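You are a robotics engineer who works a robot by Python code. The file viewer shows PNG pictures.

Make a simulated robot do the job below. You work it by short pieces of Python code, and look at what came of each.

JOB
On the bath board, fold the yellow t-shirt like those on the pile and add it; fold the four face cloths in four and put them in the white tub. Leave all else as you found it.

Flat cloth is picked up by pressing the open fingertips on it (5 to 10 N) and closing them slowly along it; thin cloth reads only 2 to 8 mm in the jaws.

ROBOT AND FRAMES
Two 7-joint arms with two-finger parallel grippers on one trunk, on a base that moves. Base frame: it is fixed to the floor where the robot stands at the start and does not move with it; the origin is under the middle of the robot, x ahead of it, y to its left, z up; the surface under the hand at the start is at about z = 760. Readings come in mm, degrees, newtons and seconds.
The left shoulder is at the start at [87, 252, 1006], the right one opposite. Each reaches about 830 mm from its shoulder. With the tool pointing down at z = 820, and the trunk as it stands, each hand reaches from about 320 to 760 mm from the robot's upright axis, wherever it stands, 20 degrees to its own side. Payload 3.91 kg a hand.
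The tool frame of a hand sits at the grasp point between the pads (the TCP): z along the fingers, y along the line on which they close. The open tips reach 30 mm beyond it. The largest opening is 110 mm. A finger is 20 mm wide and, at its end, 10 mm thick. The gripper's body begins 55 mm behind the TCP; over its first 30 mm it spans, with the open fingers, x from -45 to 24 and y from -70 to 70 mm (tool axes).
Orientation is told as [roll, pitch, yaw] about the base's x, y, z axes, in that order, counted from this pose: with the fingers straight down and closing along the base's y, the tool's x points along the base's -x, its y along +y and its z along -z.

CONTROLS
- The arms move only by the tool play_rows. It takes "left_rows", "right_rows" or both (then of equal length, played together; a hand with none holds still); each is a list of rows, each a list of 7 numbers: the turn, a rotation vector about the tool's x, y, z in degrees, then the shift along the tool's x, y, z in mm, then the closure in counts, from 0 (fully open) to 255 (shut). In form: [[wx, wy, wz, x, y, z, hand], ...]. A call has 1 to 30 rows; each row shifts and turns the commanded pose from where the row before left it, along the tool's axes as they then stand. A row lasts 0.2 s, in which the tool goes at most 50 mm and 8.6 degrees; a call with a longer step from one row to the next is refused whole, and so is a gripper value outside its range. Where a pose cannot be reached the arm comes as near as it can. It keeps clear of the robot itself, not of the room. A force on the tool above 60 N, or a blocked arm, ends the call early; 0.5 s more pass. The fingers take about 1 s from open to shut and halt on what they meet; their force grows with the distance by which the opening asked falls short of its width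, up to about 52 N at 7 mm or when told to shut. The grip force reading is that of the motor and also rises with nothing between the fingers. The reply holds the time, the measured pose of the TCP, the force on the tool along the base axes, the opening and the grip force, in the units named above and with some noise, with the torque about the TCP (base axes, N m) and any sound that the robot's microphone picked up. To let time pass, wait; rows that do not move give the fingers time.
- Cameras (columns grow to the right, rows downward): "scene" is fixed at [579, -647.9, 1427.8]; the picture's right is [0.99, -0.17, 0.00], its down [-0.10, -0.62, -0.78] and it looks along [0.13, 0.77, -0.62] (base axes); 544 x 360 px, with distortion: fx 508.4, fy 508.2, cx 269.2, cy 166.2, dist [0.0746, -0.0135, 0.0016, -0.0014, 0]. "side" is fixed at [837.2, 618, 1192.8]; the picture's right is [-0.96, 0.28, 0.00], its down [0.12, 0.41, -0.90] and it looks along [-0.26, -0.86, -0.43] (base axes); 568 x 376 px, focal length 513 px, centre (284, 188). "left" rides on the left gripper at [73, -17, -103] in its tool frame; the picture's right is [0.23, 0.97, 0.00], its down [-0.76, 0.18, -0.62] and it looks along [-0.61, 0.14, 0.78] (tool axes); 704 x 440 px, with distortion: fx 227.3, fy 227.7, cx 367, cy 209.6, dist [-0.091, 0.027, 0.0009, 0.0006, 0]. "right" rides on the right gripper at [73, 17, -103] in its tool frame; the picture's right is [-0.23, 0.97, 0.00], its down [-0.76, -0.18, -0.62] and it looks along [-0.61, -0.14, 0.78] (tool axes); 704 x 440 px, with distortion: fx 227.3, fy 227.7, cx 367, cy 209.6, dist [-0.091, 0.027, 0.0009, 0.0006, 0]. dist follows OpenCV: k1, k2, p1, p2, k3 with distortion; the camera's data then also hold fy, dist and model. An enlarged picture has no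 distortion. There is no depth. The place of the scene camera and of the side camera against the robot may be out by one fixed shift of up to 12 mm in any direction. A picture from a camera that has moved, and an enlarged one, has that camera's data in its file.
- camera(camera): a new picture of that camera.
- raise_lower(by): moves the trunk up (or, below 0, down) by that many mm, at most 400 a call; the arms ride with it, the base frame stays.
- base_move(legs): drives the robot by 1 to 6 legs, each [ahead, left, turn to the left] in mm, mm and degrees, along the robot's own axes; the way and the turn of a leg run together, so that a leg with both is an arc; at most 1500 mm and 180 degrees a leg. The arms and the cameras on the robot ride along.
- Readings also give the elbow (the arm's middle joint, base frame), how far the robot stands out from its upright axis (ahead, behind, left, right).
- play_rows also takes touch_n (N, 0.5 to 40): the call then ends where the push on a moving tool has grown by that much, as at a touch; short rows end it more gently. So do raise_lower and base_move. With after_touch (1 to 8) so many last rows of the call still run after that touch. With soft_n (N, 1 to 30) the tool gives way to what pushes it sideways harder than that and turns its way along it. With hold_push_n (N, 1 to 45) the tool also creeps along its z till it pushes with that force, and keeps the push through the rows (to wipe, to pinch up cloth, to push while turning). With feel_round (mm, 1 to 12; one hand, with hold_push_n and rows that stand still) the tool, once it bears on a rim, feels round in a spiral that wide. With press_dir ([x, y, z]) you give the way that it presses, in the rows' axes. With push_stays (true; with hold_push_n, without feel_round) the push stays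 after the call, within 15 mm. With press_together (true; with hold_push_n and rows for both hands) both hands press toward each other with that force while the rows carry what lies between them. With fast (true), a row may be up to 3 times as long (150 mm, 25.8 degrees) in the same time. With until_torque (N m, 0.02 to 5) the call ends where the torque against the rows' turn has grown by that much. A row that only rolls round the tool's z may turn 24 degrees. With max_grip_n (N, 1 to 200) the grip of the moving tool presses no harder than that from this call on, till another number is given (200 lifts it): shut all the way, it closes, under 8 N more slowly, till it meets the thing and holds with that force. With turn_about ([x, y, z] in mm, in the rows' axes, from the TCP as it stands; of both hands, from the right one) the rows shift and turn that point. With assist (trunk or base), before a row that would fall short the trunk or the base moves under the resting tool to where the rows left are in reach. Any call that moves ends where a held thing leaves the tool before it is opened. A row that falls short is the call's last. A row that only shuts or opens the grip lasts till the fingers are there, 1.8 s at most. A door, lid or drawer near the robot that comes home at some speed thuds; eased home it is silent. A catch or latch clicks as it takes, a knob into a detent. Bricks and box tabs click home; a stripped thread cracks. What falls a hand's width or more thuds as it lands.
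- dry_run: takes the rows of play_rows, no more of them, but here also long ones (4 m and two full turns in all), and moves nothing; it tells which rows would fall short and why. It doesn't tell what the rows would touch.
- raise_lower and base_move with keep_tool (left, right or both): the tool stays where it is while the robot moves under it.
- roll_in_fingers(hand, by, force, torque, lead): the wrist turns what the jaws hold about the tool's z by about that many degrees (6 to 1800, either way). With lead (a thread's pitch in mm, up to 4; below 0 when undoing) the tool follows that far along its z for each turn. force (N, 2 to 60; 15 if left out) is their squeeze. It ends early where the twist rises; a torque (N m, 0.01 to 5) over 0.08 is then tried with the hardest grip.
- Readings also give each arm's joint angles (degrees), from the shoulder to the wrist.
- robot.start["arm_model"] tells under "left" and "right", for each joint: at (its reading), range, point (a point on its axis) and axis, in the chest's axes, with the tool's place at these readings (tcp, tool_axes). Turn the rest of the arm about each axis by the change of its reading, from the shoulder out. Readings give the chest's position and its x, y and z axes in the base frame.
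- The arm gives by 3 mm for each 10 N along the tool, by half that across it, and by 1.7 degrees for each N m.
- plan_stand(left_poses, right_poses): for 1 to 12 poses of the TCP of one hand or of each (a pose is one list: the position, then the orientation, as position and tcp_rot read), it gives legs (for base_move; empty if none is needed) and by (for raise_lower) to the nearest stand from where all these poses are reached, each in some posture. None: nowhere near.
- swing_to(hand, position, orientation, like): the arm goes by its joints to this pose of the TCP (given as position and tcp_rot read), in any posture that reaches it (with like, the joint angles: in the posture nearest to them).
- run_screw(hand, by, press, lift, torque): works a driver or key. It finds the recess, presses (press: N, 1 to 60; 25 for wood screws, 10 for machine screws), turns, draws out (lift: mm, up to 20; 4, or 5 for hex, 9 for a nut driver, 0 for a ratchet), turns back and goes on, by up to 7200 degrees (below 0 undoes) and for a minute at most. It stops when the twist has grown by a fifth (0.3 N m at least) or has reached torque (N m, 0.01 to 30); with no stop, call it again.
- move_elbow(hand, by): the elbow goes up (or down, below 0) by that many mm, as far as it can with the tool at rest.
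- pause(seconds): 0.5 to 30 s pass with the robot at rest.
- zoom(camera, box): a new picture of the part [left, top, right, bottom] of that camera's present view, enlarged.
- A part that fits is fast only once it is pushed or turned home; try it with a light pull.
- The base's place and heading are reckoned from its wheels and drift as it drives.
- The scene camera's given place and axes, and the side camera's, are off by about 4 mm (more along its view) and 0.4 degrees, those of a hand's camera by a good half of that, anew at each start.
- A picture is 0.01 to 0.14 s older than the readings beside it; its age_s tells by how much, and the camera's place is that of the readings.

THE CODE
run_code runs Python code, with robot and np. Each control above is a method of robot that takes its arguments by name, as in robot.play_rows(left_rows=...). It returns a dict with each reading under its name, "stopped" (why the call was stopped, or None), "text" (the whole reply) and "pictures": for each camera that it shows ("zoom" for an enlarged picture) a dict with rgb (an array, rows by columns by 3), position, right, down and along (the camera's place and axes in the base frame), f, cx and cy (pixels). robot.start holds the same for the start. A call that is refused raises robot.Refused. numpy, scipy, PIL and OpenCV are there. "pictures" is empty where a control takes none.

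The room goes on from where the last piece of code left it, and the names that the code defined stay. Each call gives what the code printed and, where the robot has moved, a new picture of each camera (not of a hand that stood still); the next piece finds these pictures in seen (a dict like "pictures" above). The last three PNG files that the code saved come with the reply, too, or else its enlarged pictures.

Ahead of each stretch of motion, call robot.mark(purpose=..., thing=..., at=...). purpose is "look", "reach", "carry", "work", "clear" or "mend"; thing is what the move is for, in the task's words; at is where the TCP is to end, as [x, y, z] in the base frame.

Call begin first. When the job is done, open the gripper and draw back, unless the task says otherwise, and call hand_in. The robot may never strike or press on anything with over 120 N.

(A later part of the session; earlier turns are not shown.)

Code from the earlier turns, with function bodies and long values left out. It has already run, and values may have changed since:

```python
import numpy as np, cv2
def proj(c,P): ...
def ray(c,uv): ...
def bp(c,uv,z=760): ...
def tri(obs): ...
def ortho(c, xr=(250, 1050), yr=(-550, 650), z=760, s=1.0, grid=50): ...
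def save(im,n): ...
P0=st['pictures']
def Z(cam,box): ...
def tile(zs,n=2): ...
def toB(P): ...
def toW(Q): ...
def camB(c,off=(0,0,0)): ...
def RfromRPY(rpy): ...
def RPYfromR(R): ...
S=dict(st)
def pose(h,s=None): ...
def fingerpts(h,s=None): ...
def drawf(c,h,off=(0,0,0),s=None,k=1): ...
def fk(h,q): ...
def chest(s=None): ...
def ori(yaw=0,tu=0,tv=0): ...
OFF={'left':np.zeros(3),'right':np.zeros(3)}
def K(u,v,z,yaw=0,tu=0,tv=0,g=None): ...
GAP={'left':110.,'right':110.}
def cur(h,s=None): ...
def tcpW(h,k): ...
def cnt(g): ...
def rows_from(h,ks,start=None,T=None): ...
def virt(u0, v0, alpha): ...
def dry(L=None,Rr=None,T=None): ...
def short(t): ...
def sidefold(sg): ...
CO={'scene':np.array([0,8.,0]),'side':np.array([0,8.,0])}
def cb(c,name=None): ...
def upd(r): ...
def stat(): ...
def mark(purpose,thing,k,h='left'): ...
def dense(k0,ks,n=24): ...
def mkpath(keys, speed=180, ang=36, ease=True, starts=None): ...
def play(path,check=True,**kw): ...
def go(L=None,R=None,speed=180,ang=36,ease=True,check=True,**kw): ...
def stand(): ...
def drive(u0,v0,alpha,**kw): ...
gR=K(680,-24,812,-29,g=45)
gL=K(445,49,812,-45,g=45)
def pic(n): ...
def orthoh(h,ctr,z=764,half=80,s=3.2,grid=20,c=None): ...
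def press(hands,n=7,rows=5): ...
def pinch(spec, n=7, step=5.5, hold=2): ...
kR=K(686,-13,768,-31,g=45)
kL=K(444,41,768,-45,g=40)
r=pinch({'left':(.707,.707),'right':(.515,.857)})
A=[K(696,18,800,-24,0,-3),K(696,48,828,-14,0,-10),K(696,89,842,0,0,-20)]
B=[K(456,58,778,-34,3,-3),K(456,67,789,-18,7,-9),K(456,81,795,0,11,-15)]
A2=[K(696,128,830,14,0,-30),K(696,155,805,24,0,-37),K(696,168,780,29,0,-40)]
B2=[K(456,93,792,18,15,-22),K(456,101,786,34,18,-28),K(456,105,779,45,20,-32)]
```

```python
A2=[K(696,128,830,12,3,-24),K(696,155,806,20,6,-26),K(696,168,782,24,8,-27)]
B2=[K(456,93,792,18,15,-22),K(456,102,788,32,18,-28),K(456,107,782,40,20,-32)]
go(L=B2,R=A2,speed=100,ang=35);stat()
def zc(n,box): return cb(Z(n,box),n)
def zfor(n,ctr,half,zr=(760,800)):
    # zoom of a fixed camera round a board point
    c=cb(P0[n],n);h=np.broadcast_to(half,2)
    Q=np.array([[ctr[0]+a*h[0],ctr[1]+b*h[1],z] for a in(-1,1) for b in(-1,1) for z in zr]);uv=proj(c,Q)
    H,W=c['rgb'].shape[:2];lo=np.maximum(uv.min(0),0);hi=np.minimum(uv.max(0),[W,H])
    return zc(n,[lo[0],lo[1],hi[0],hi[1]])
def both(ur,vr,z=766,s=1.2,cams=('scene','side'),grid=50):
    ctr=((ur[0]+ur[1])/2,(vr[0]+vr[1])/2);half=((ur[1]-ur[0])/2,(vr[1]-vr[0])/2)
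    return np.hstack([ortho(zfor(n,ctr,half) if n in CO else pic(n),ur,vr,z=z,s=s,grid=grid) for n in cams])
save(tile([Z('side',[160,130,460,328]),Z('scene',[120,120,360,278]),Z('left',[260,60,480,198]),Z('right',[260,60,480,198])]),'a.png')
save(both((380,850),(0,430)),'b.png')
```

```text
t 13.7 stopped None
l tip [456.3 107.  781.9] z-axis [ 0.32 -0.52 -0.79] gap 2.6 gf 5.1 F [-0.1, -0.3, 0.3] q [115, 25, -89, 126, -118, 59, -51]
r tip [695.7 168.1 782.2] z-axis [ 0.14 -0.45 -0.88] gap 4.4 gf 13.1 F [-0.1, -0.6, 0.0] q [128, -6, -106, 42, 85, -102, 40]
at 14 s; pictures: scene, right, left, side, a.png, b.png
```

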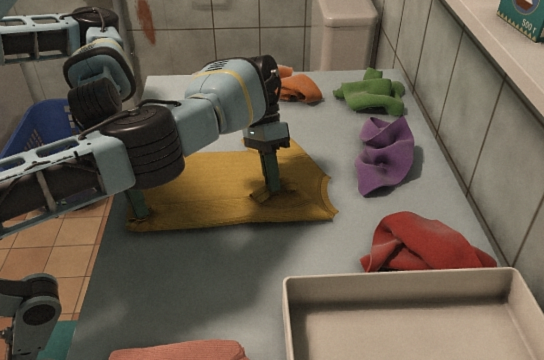

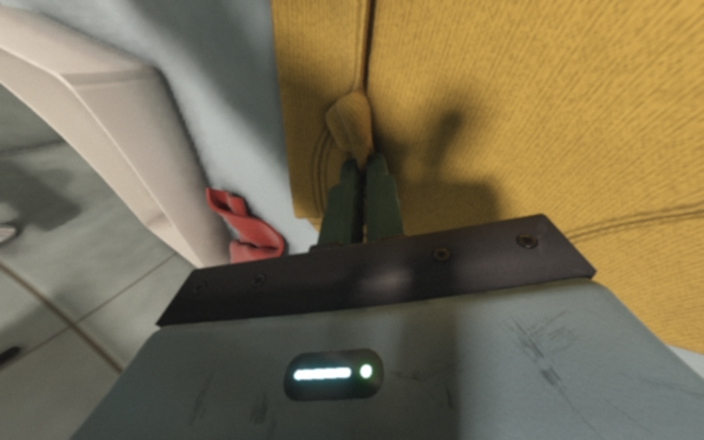

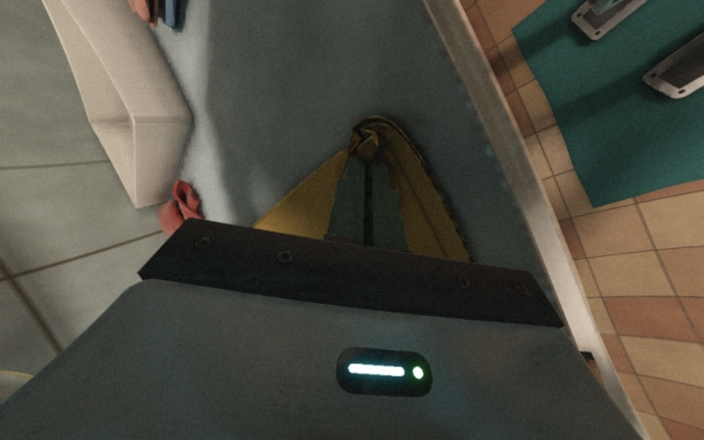

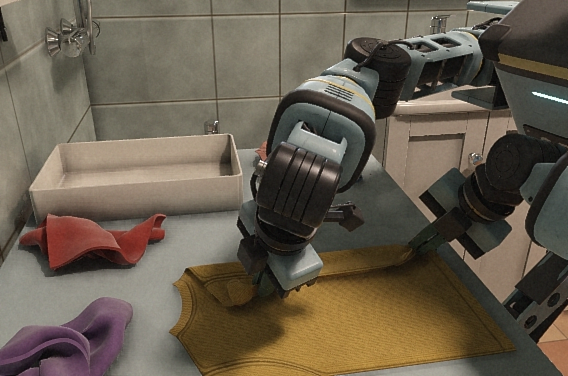

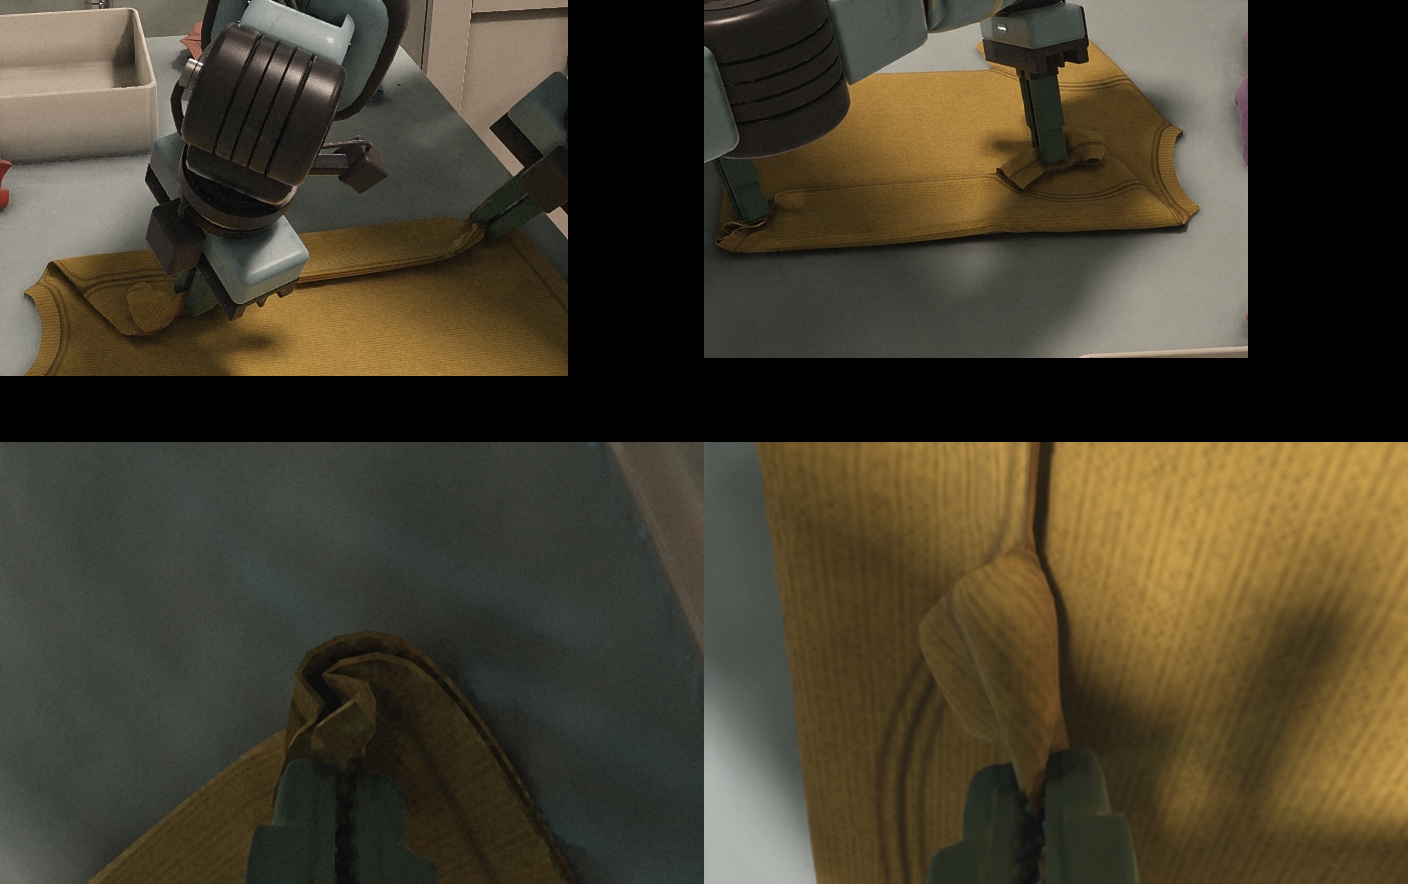

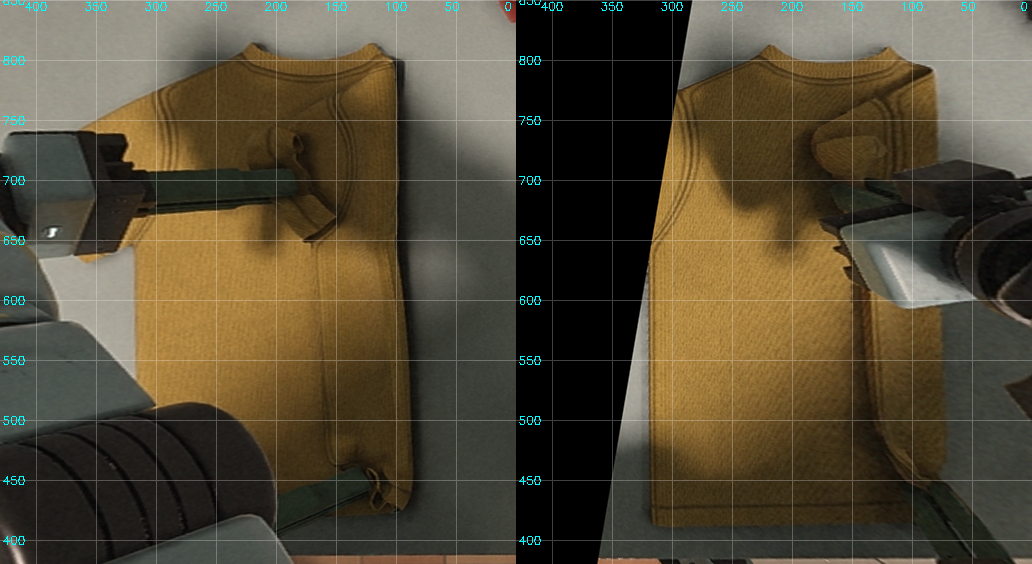

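```python
A=[K(696,172,786,24,8,-24,g=24),K(688,200,792,22,8,-18,g=30),K(680,215,835,18,8,-10,g=45)]
B=[K(454,110,786,40,18,-28,g=22),K(438,132,790,38,13,-20,g=26),K(432,145,835,36,8,-12,g=40)]
mark('clear','yellow t-shirt',A[-1],'right')
go(L=B,R=A,speed=90,ang=30);stat()
save(tile([Z('side',[160,190,460,376]),Z('scene',[120,120,360,278]),Z('left',[200,40,540,254]),Z('right',[200,40,540,254])]),'a.png')
```

```text
t 15.6 stopped None
l tip [431.  145.5 835.2] z-axis [ 0.14 -0.21 -0.97] gap 38.6 gf 0.1 F [0.2, 0.1, 0.1] q [130, 19, -86, 122, -91, 79, -58]
r tip [680.2 215.4 834.2] z-axis [ 0.14 -0.17 -0.97] gap 43.4 gf 0.1 F [0.0, -0.1, -0.1] q [134, 0, -98, 53, 90, -96, 52]
at 16 s; pictures: scene, right, left, side, a.png
```

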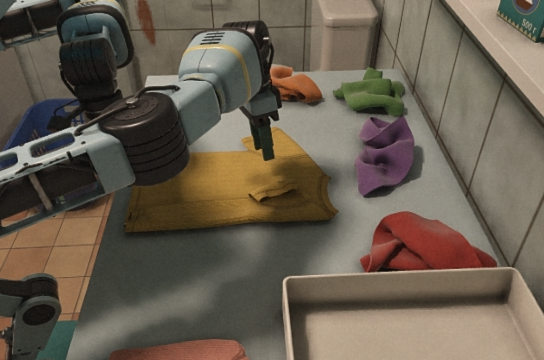

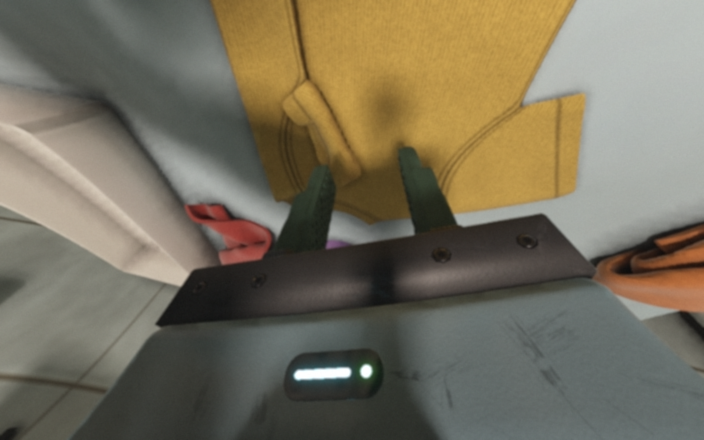

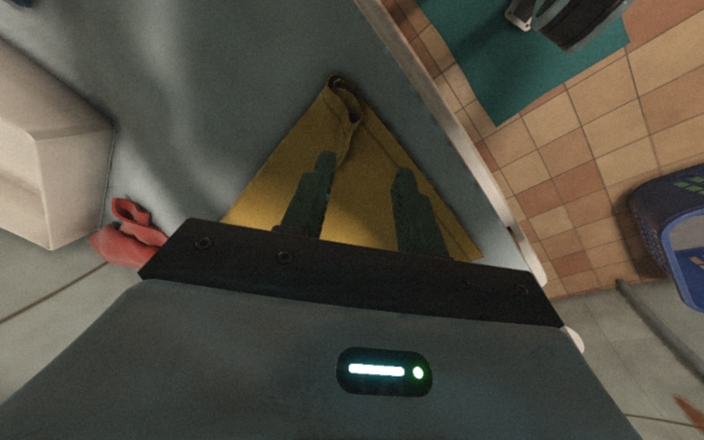

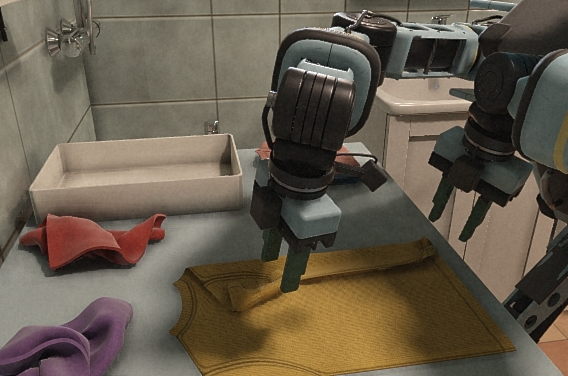

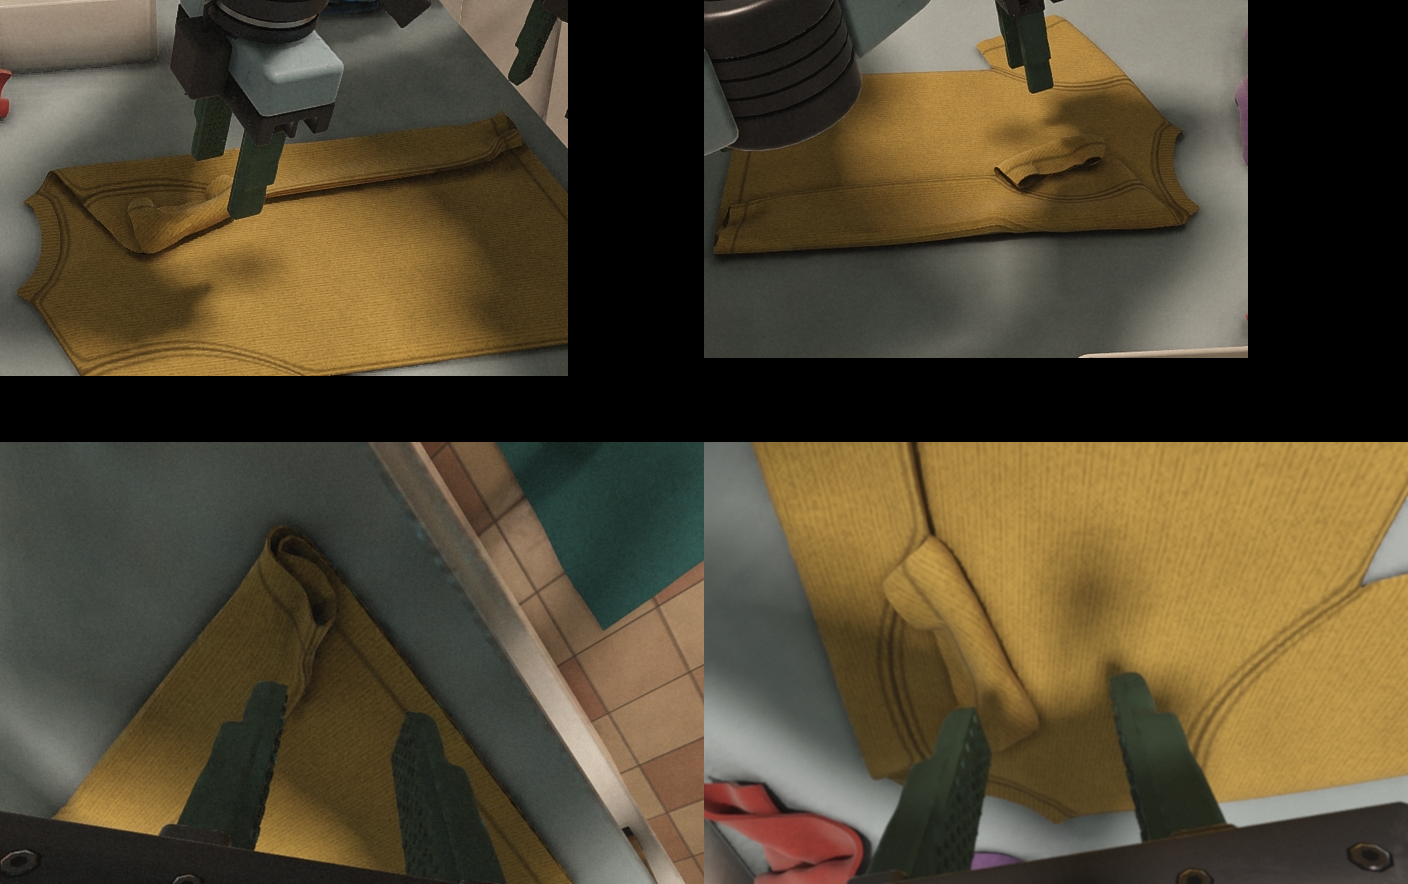

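```python
a=zc('scene',[235,165,315,218]);b=zc('side',[205,255,305,321]);c=camB(Z('right',[260,50,420,200])['rgb'] is None or Z('right',[260,50,420,200]))
save(tile([a,b]),'a.png')
save(both((620,800),(70,270),z=778,s=2.2,cams=('scene','side','right'),grid=20),'b.png')
```

```text
at 16 s; pictures: a.png, b.png
```

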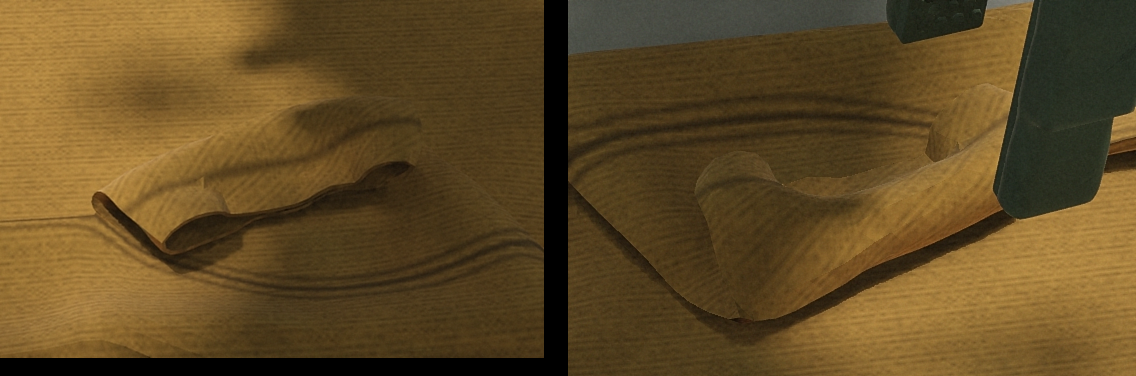

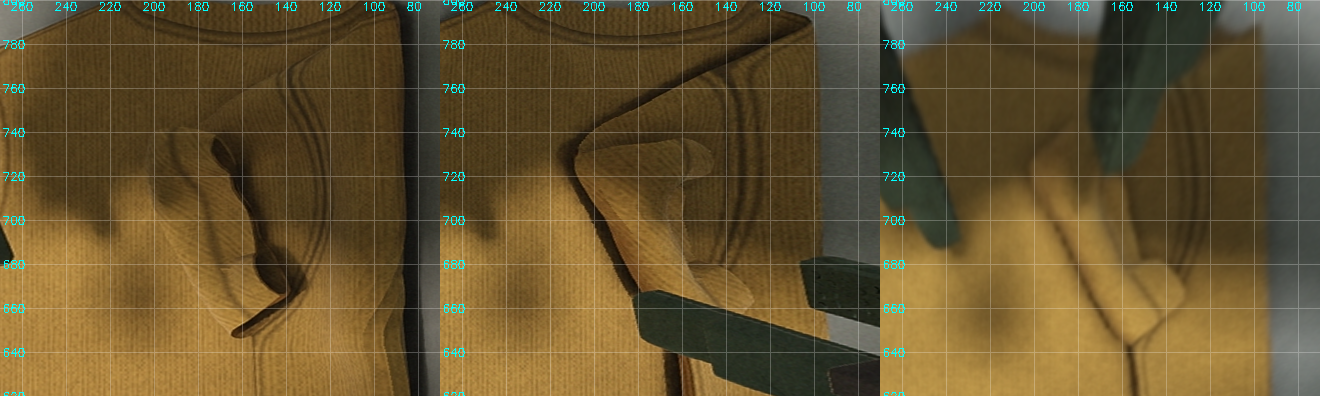

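```python
A=[K(706,140,812,24,6,0,g=14),K(712,122,786,25,6,0,g=14),K(710,127,773,25,6,0),K(690,167,773,25,6,0),K(668,212,775,25,6,0),K(655,228,800,22,6,0),K(650,225,840,18,6,0)]
mark('work','yellow t-shirt',A[4],'right')
go(R=A,speed=110,ang=30);stat()
save(tile([Z('side',[160,190,460,376]),Z('scene',[120,120,360,278])]),'a.png')
```

```text
t 19.0 stopped None
l tip [431.4 145.5 834.9] z-axis [ 0.14 -0.21 -0.97] gap 38.6 gf 0.1 F [0.2, 0.1, 0.1] q [130, 19, -86, 122, -91, 79, -58]
r tip [649.9 224.4 840.4] z-axis [ 0.11 -0.   -0.99] gap 14.4 gf 0.1 F [0.1, 0.1, -0.2] q [133, 7, -93, 68, 92, -90, 60]
at 19 s; pictures: scene, right, side, a.png
```

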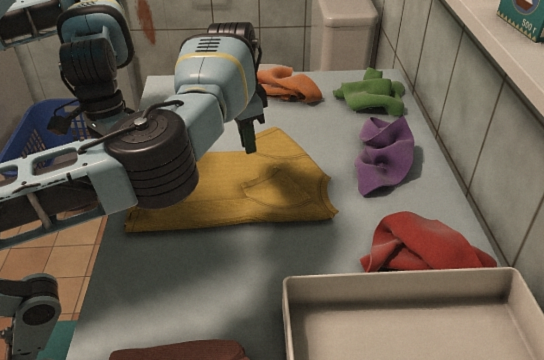

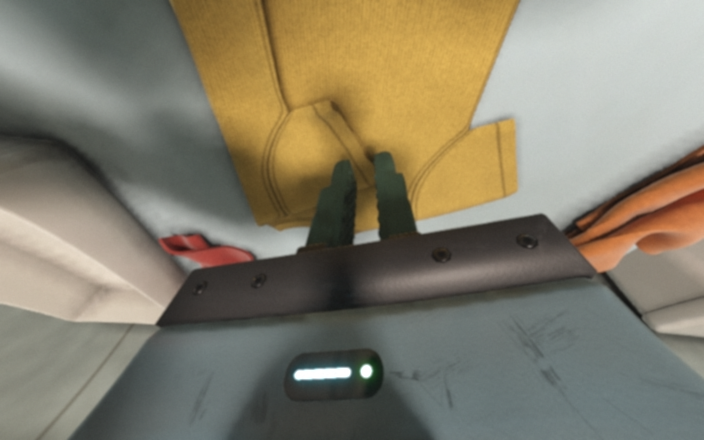

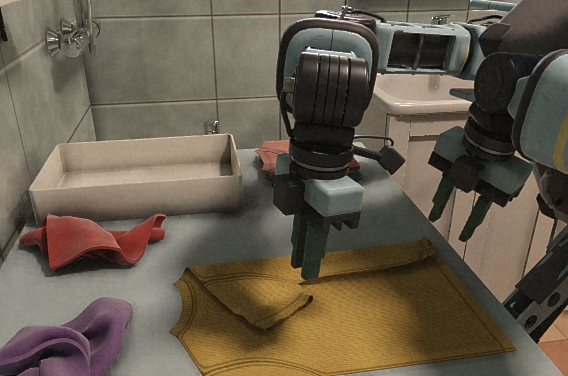

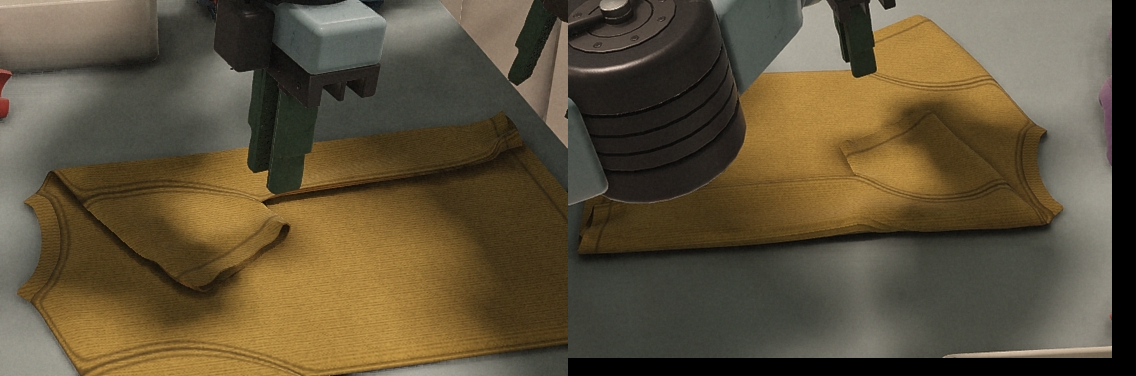

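```python
gL=K(686,355,812,31,g=45);gR=K(444,297,812,45,g=40)
mark('reach','yellow t-shirt',gL,'left')
drive(66,285,-19);stat()
go(L=[K(520,310,850,33,4,-4,g=42),gL],R=[K(560,110,850,15,3,0,g=30),gR],speed=220,ang=40);stat()
save(np.hstack([orthoh('left',(675,355)),orthoh('right',(444,297))]),'a.png')
```

```text
stand [ 63.  285.6 -18.2] None
t 21.9 stopped None
l tip [421.1 139.4 834.9] z-axis [-0.01 -0.25 -0.97] gap 38.6 gf 0.0 F [0.0, 0.2, 0.2] q [130, 19, -86, 122, -91, 79, -58]
r tip [644.9  75.5 840. ] z-axis [ 0.08 -0.06 -0.99] gap 14.4 gf 0.0 F [0.0, 0.0, 0.1] q [133, 7, -93, 68, 92, -90, 60]
t 24.7 stopped None
l tip [686.5 354.6 811.9] z-axis [-0. -0. -1.] gap 44.6 gf 0.0 F [-0.4, 0.3, 0.2] q [129, 45, -91, 93, -87, 91, -83]
r tip [444.  297.1 812.1] z-axis [-0. -0. -1.] gap 39.2 gf 0.0 F [-0.2, 0.0, 0.0] q [131, -8, -90, 97, 95, -88, 42]
at 25 s; pictures: scene, right, left, side, a.png
```

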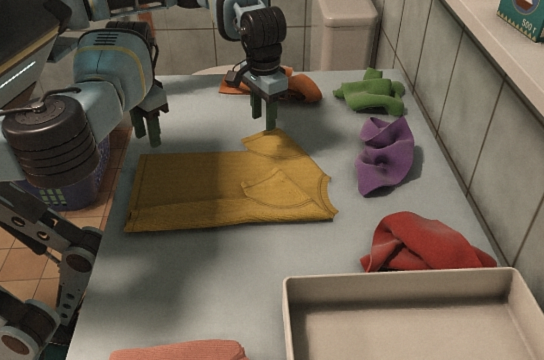

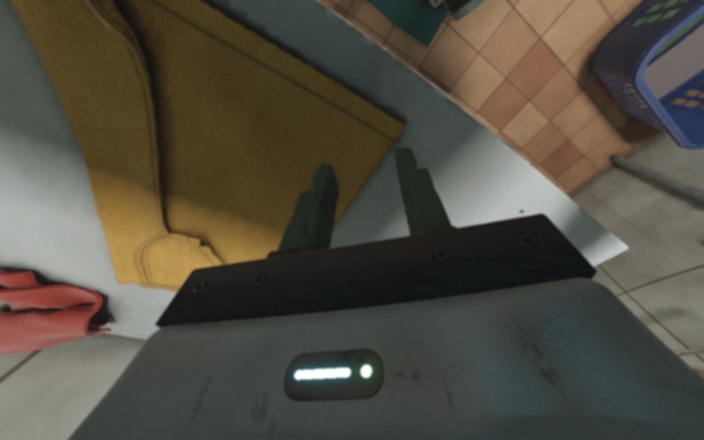

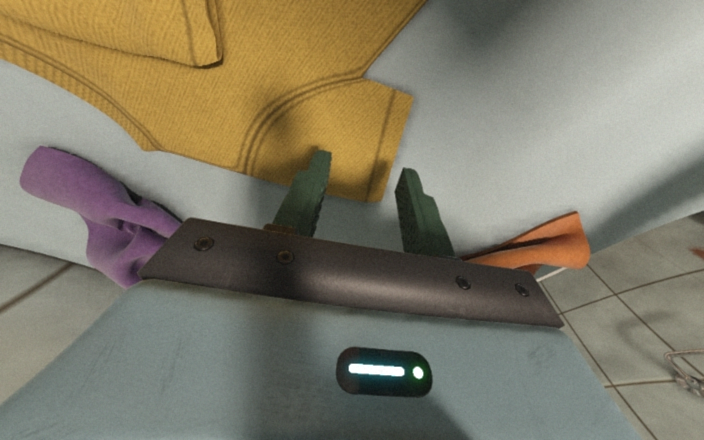

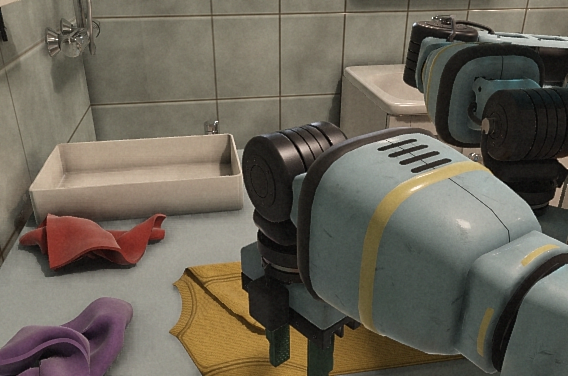

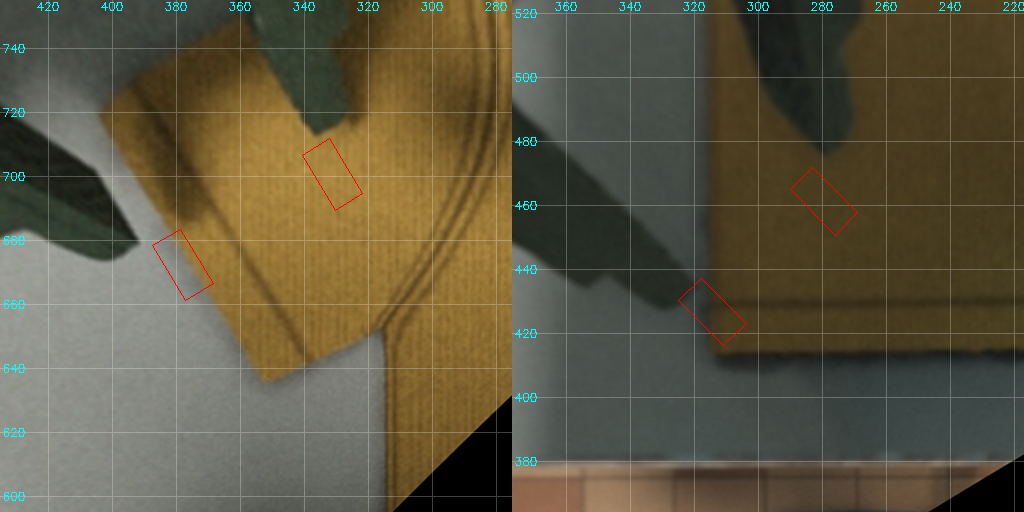

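```python
kL=K(691,352,768,31,g=38);kR=K(439,289,768,45,g=40)
mark('reach','yellow t-shirt',kL,'left')
go(L=[K(691,352,785,31,g=38),kL],R=[K(439,289,785,45,g=40),kR],speed=100)
press(['left','right'],rows=4)
r=pinch({'left':(.515,-.857),'right':(.707,-.707)});stat()
ok=min(S['left_finger_gap'],S['right_finger_gap'])>1.5
A=[K(700,323,803,24,0,3),K(700,292,834,14,0,10),K(700,249,848,0,0,18),K(700,206,836,-12,3,22),K(700,177,810,-20,6,22),K(700,165,786,-24,6,18)]
B=[K(452,272,778,34,3,3),K(452,262,789,18,7,9),K(452,248,795,0,11,15),K(452,235,792,-18,15,22),K(452,225,788,-32,18,28),K(452,220,782,-40,20,32)]
if ok:
    mark('work','yellow t-shirt',A[-1],'left')
    go(L=A,R=B,speed=110,ang=35);stat()
save(both((380,850),(0,430),z=770,cams=('scene',)),'b.png')
```

```text
t 29.1 stopped None
l tip [699.8 336.8 767.7] z-axis [ 0.01  0.   -1.  ] gap 4.2 gf 12.4 F [-1.1, 1.6, 7.3] q [124, 41, -92, 88, -91, 87, -84]
r tip [451.5 276.3 762.9] z-axis [-0.  0. -1.] gap 3.4 gf 22.8 F [-0.9, 1.9, 6.9] q [126, -5, -95, 99, 90, -85, 40]
t 32.8 stopped None
l tip [701.4 163.5 781.6] z-axis [ 0.11  0.31 -0.95] gap 4.2 gf 11.6 F [-0.1, 0.2, 0.7] q [129, 0, -102, 50, -92, 98, -137]
r tip [453.3 218.8 779. ] z-axis [ 0.33  0.52 -0.79] gap 3.2 gf 21.6 F [0.3, -0.1, -0.3] q [109, 28, -85, 130, 60, -63, 126]
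at 33 s; pictures: scene, right, left, side, b.png
```

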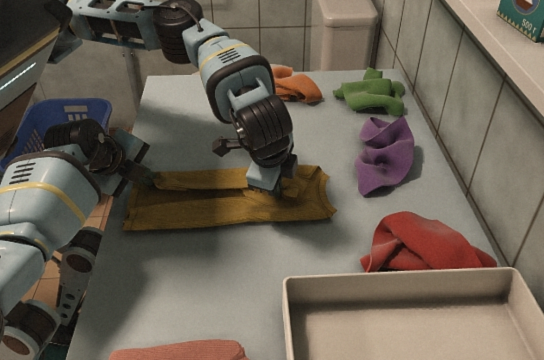

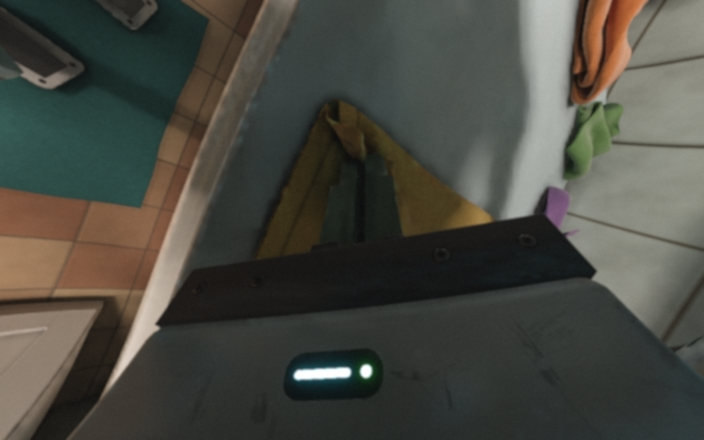

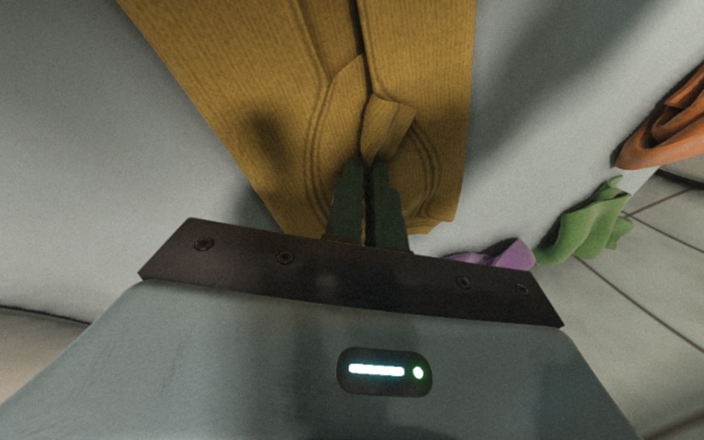

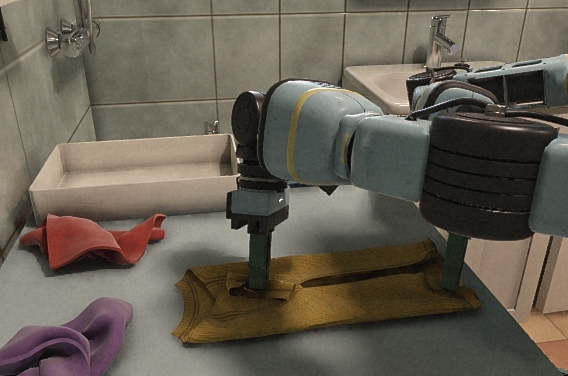

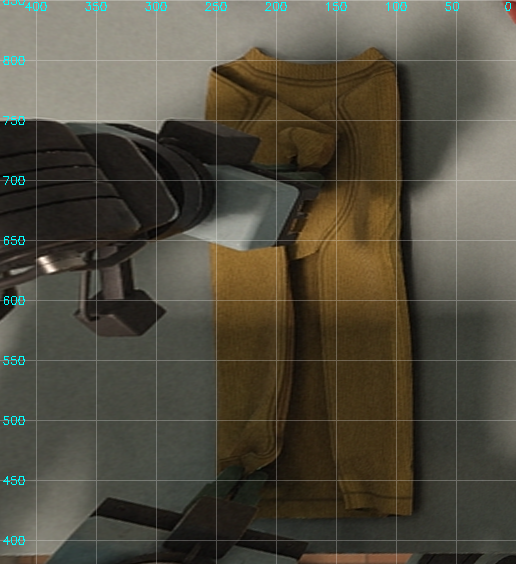

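```python
A=[K(699,160,781,-25,6,8,g=16),K(694,150,778,-25,6,0,g=20),K(678,116,778,-25,6,0,g=20),K(666,92,783,-25,6,0),K(655,92,835,-20,6,0,g=30)]
B=[K(451,217,783,-40,18,26,g=18),K(445,209,781,-40,12,14,g=20),K(435,196,779,-40,8,6,g=20),K(424,182,783,-38,6,4),K(425,170,835,-34,6,4,g=30)]
mark('clear','yellow t-shirt',A[-1],'left')
go(L=A,R=B,speed=90,ang=30);stat()
save(tile([Z('side',[160,190,490,376]),Z('scene',[110,120,360,278])]),'a.png')
save(both((380,850),(40,300),z=770,s=1.3),'b.png')
```

```text
t 36.2 stopped None
l tip [654.7  93.  835.3] z-axis [ 0.1  0.  -1. ] gap 29.2 gf 0.0 F [0.0, -0.1, 0.2] q [132, 3, -92, 63, -89, 90, -122]
r tip [424.8 169.6 835.4] z-axis [ 0.1   0.07 -0.99] gap 30.2 gf 0.0 F [-0.1, -0.1, -0.2] q [126, 17, -82, 122, 89, -92, 121]
at 36 s; pictures: scene, right, left, side, a.png, b.png
```

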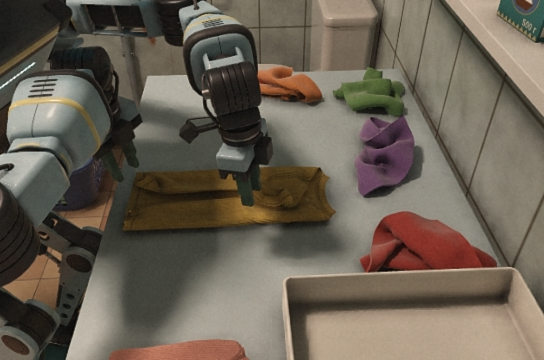

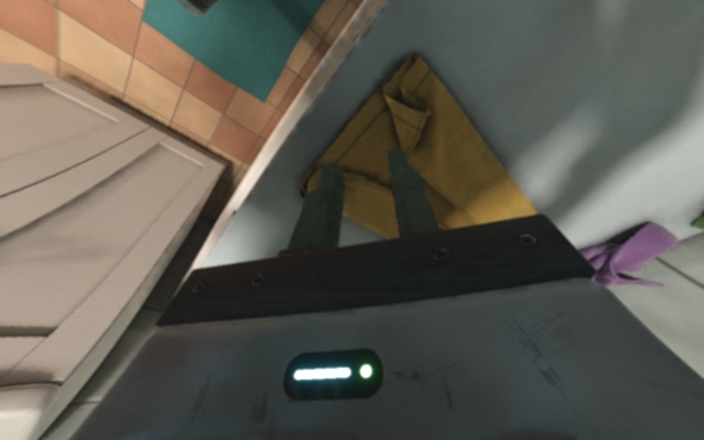

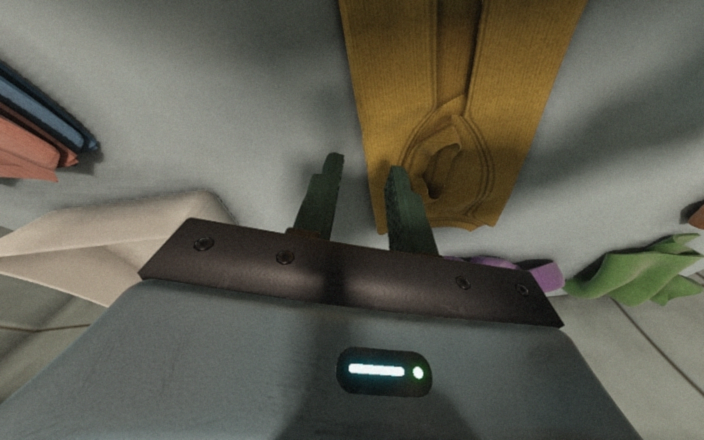

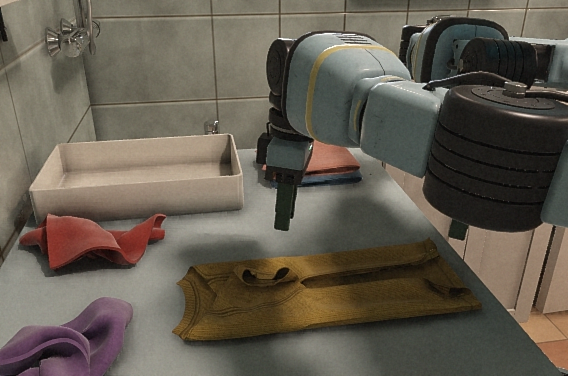

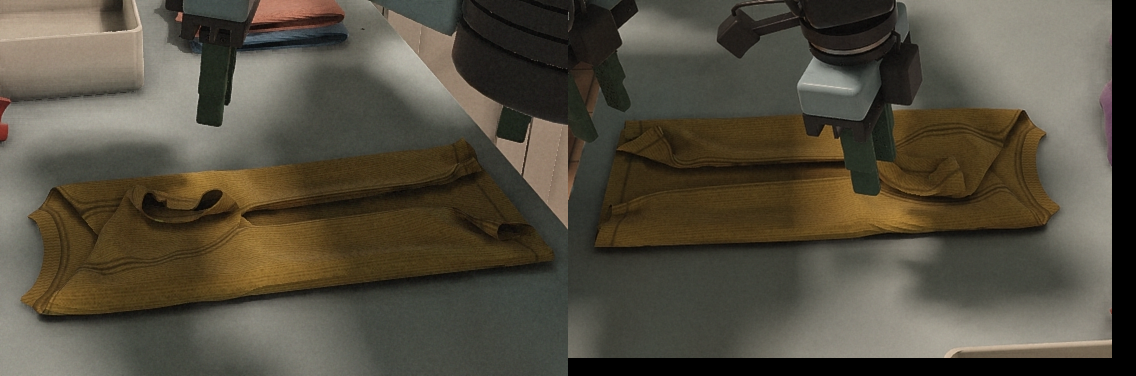

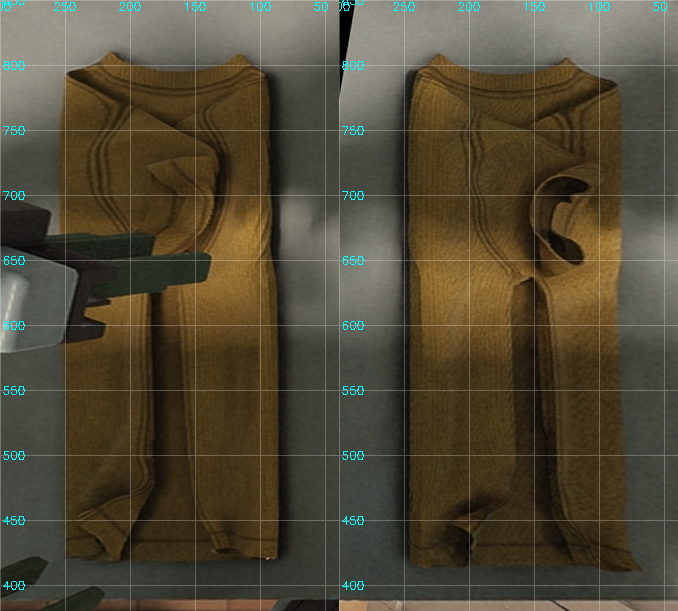

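```python
A=[K(690,175,815,-18,6,0,g=14),K(699,196,790,-18,6,0,g=14),K(697,190,778,-18,6,0),K(684,145,778,-18,6,0),K(668,92,779,-18,6,0),K(662,80,800,-18,6,0),K(680,110,850,-10,6,0,g=20)]
B=[K(455,240,812,-26,4,2,g=14),K(464,262,784,-24,2,0,g=14),K(461,256,770,-24,2,0),K(446,220,769,-24,2,0),K(427,176,770,-24,2,0),K(424,166,795,-24,2,0),K(440,140,850,-14,2,0,g=20)]
mark('work','yellow t-shirt',A[4],'left')
go(L=A,R=B,speed=110,ang=30);stat()
save(tile([Z('side',[160,190,490,376]),Z('scene',[110,120,360,278])]),'a.png')
save(both((380,850),(40,300),z=770,s=1.3),'b.png')
```

```text
t 40.1 stopped None
l tip [680.4 109.8 850.8] z-axis [ 0.11 -0.   -0.99] gap 19.6 gf 0.1 F [-0.1, 0.0, 0.1] q [133, 5, -92, 60, -89, 91, -117]
r tip [440.  140.3 850.1] z-axis [ 0.03 -0.   -1.  ] gap 20.2 gf 0.1 F [-0.1, -0.1, -0.1] q [130, 19, -83, 116, 96, -96, 94]
at 40 s; pictures: scene, right, left, side, a.png, b.png
```

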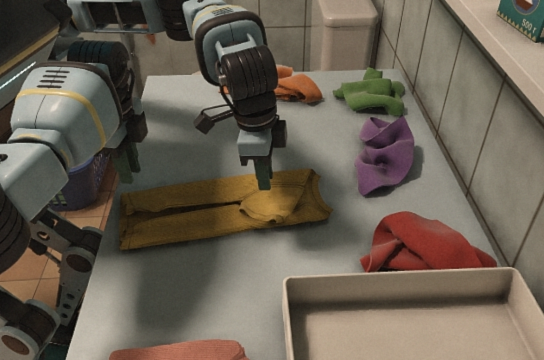

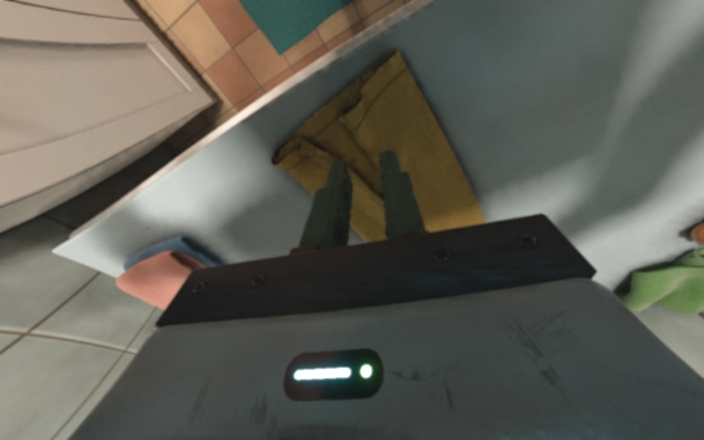

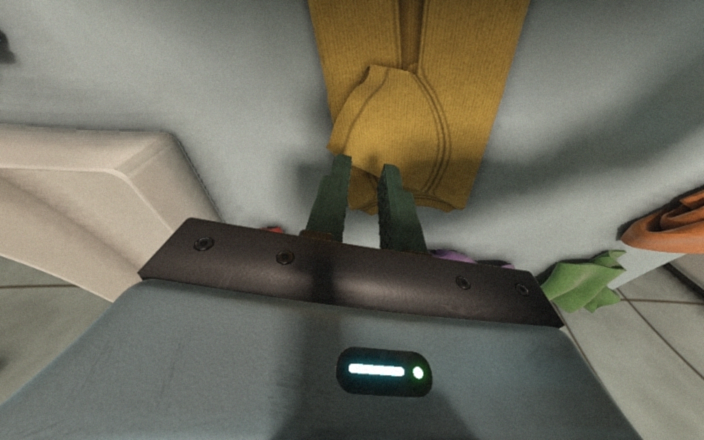

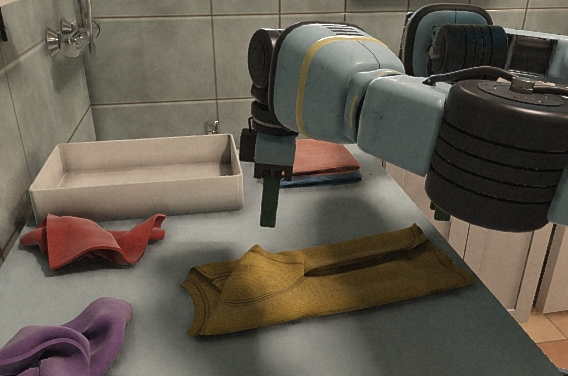

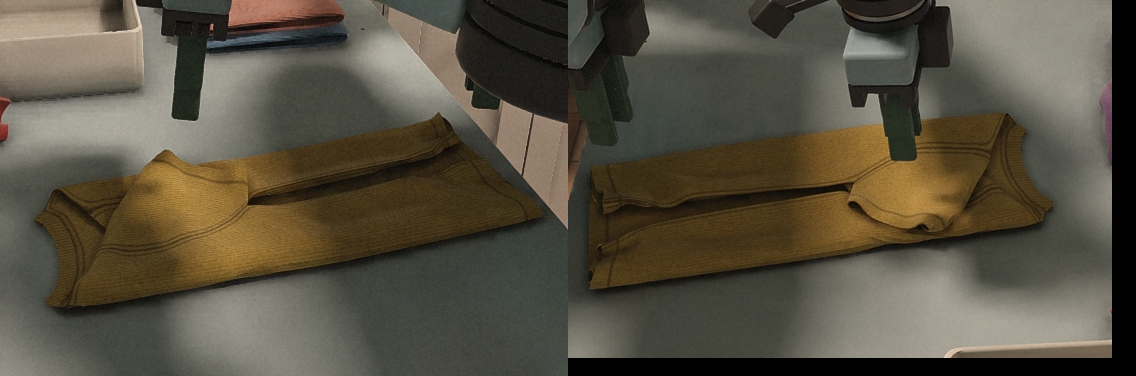

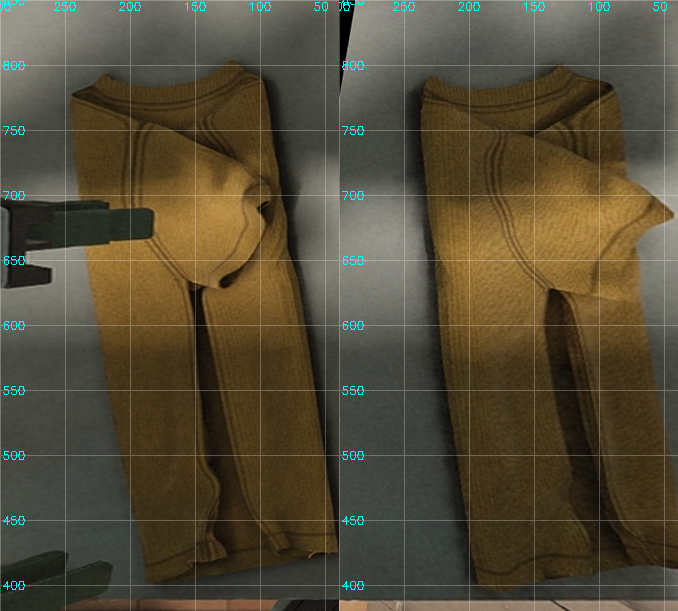

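```python
save(both((380,830),(0,280),z=768,s=1.35,cams=('scene','side','left','right'),grid=20),'b.png')
zp=zc('side',[250,130,370,200])
save(np.hstack([ortho(camB(P0['right']),(420,680),(-360,-130),z=790,s=2,grid=20),ortho(camB(P0['left']),(420,680),(-360,-130),z=790,s=2,grid=20),ortho(zp,(420,680),(-360,-130),z=790,s=2,grid=20)]),'a.png')
```

```text
at 40 s; pictures: b.png, a.png
```

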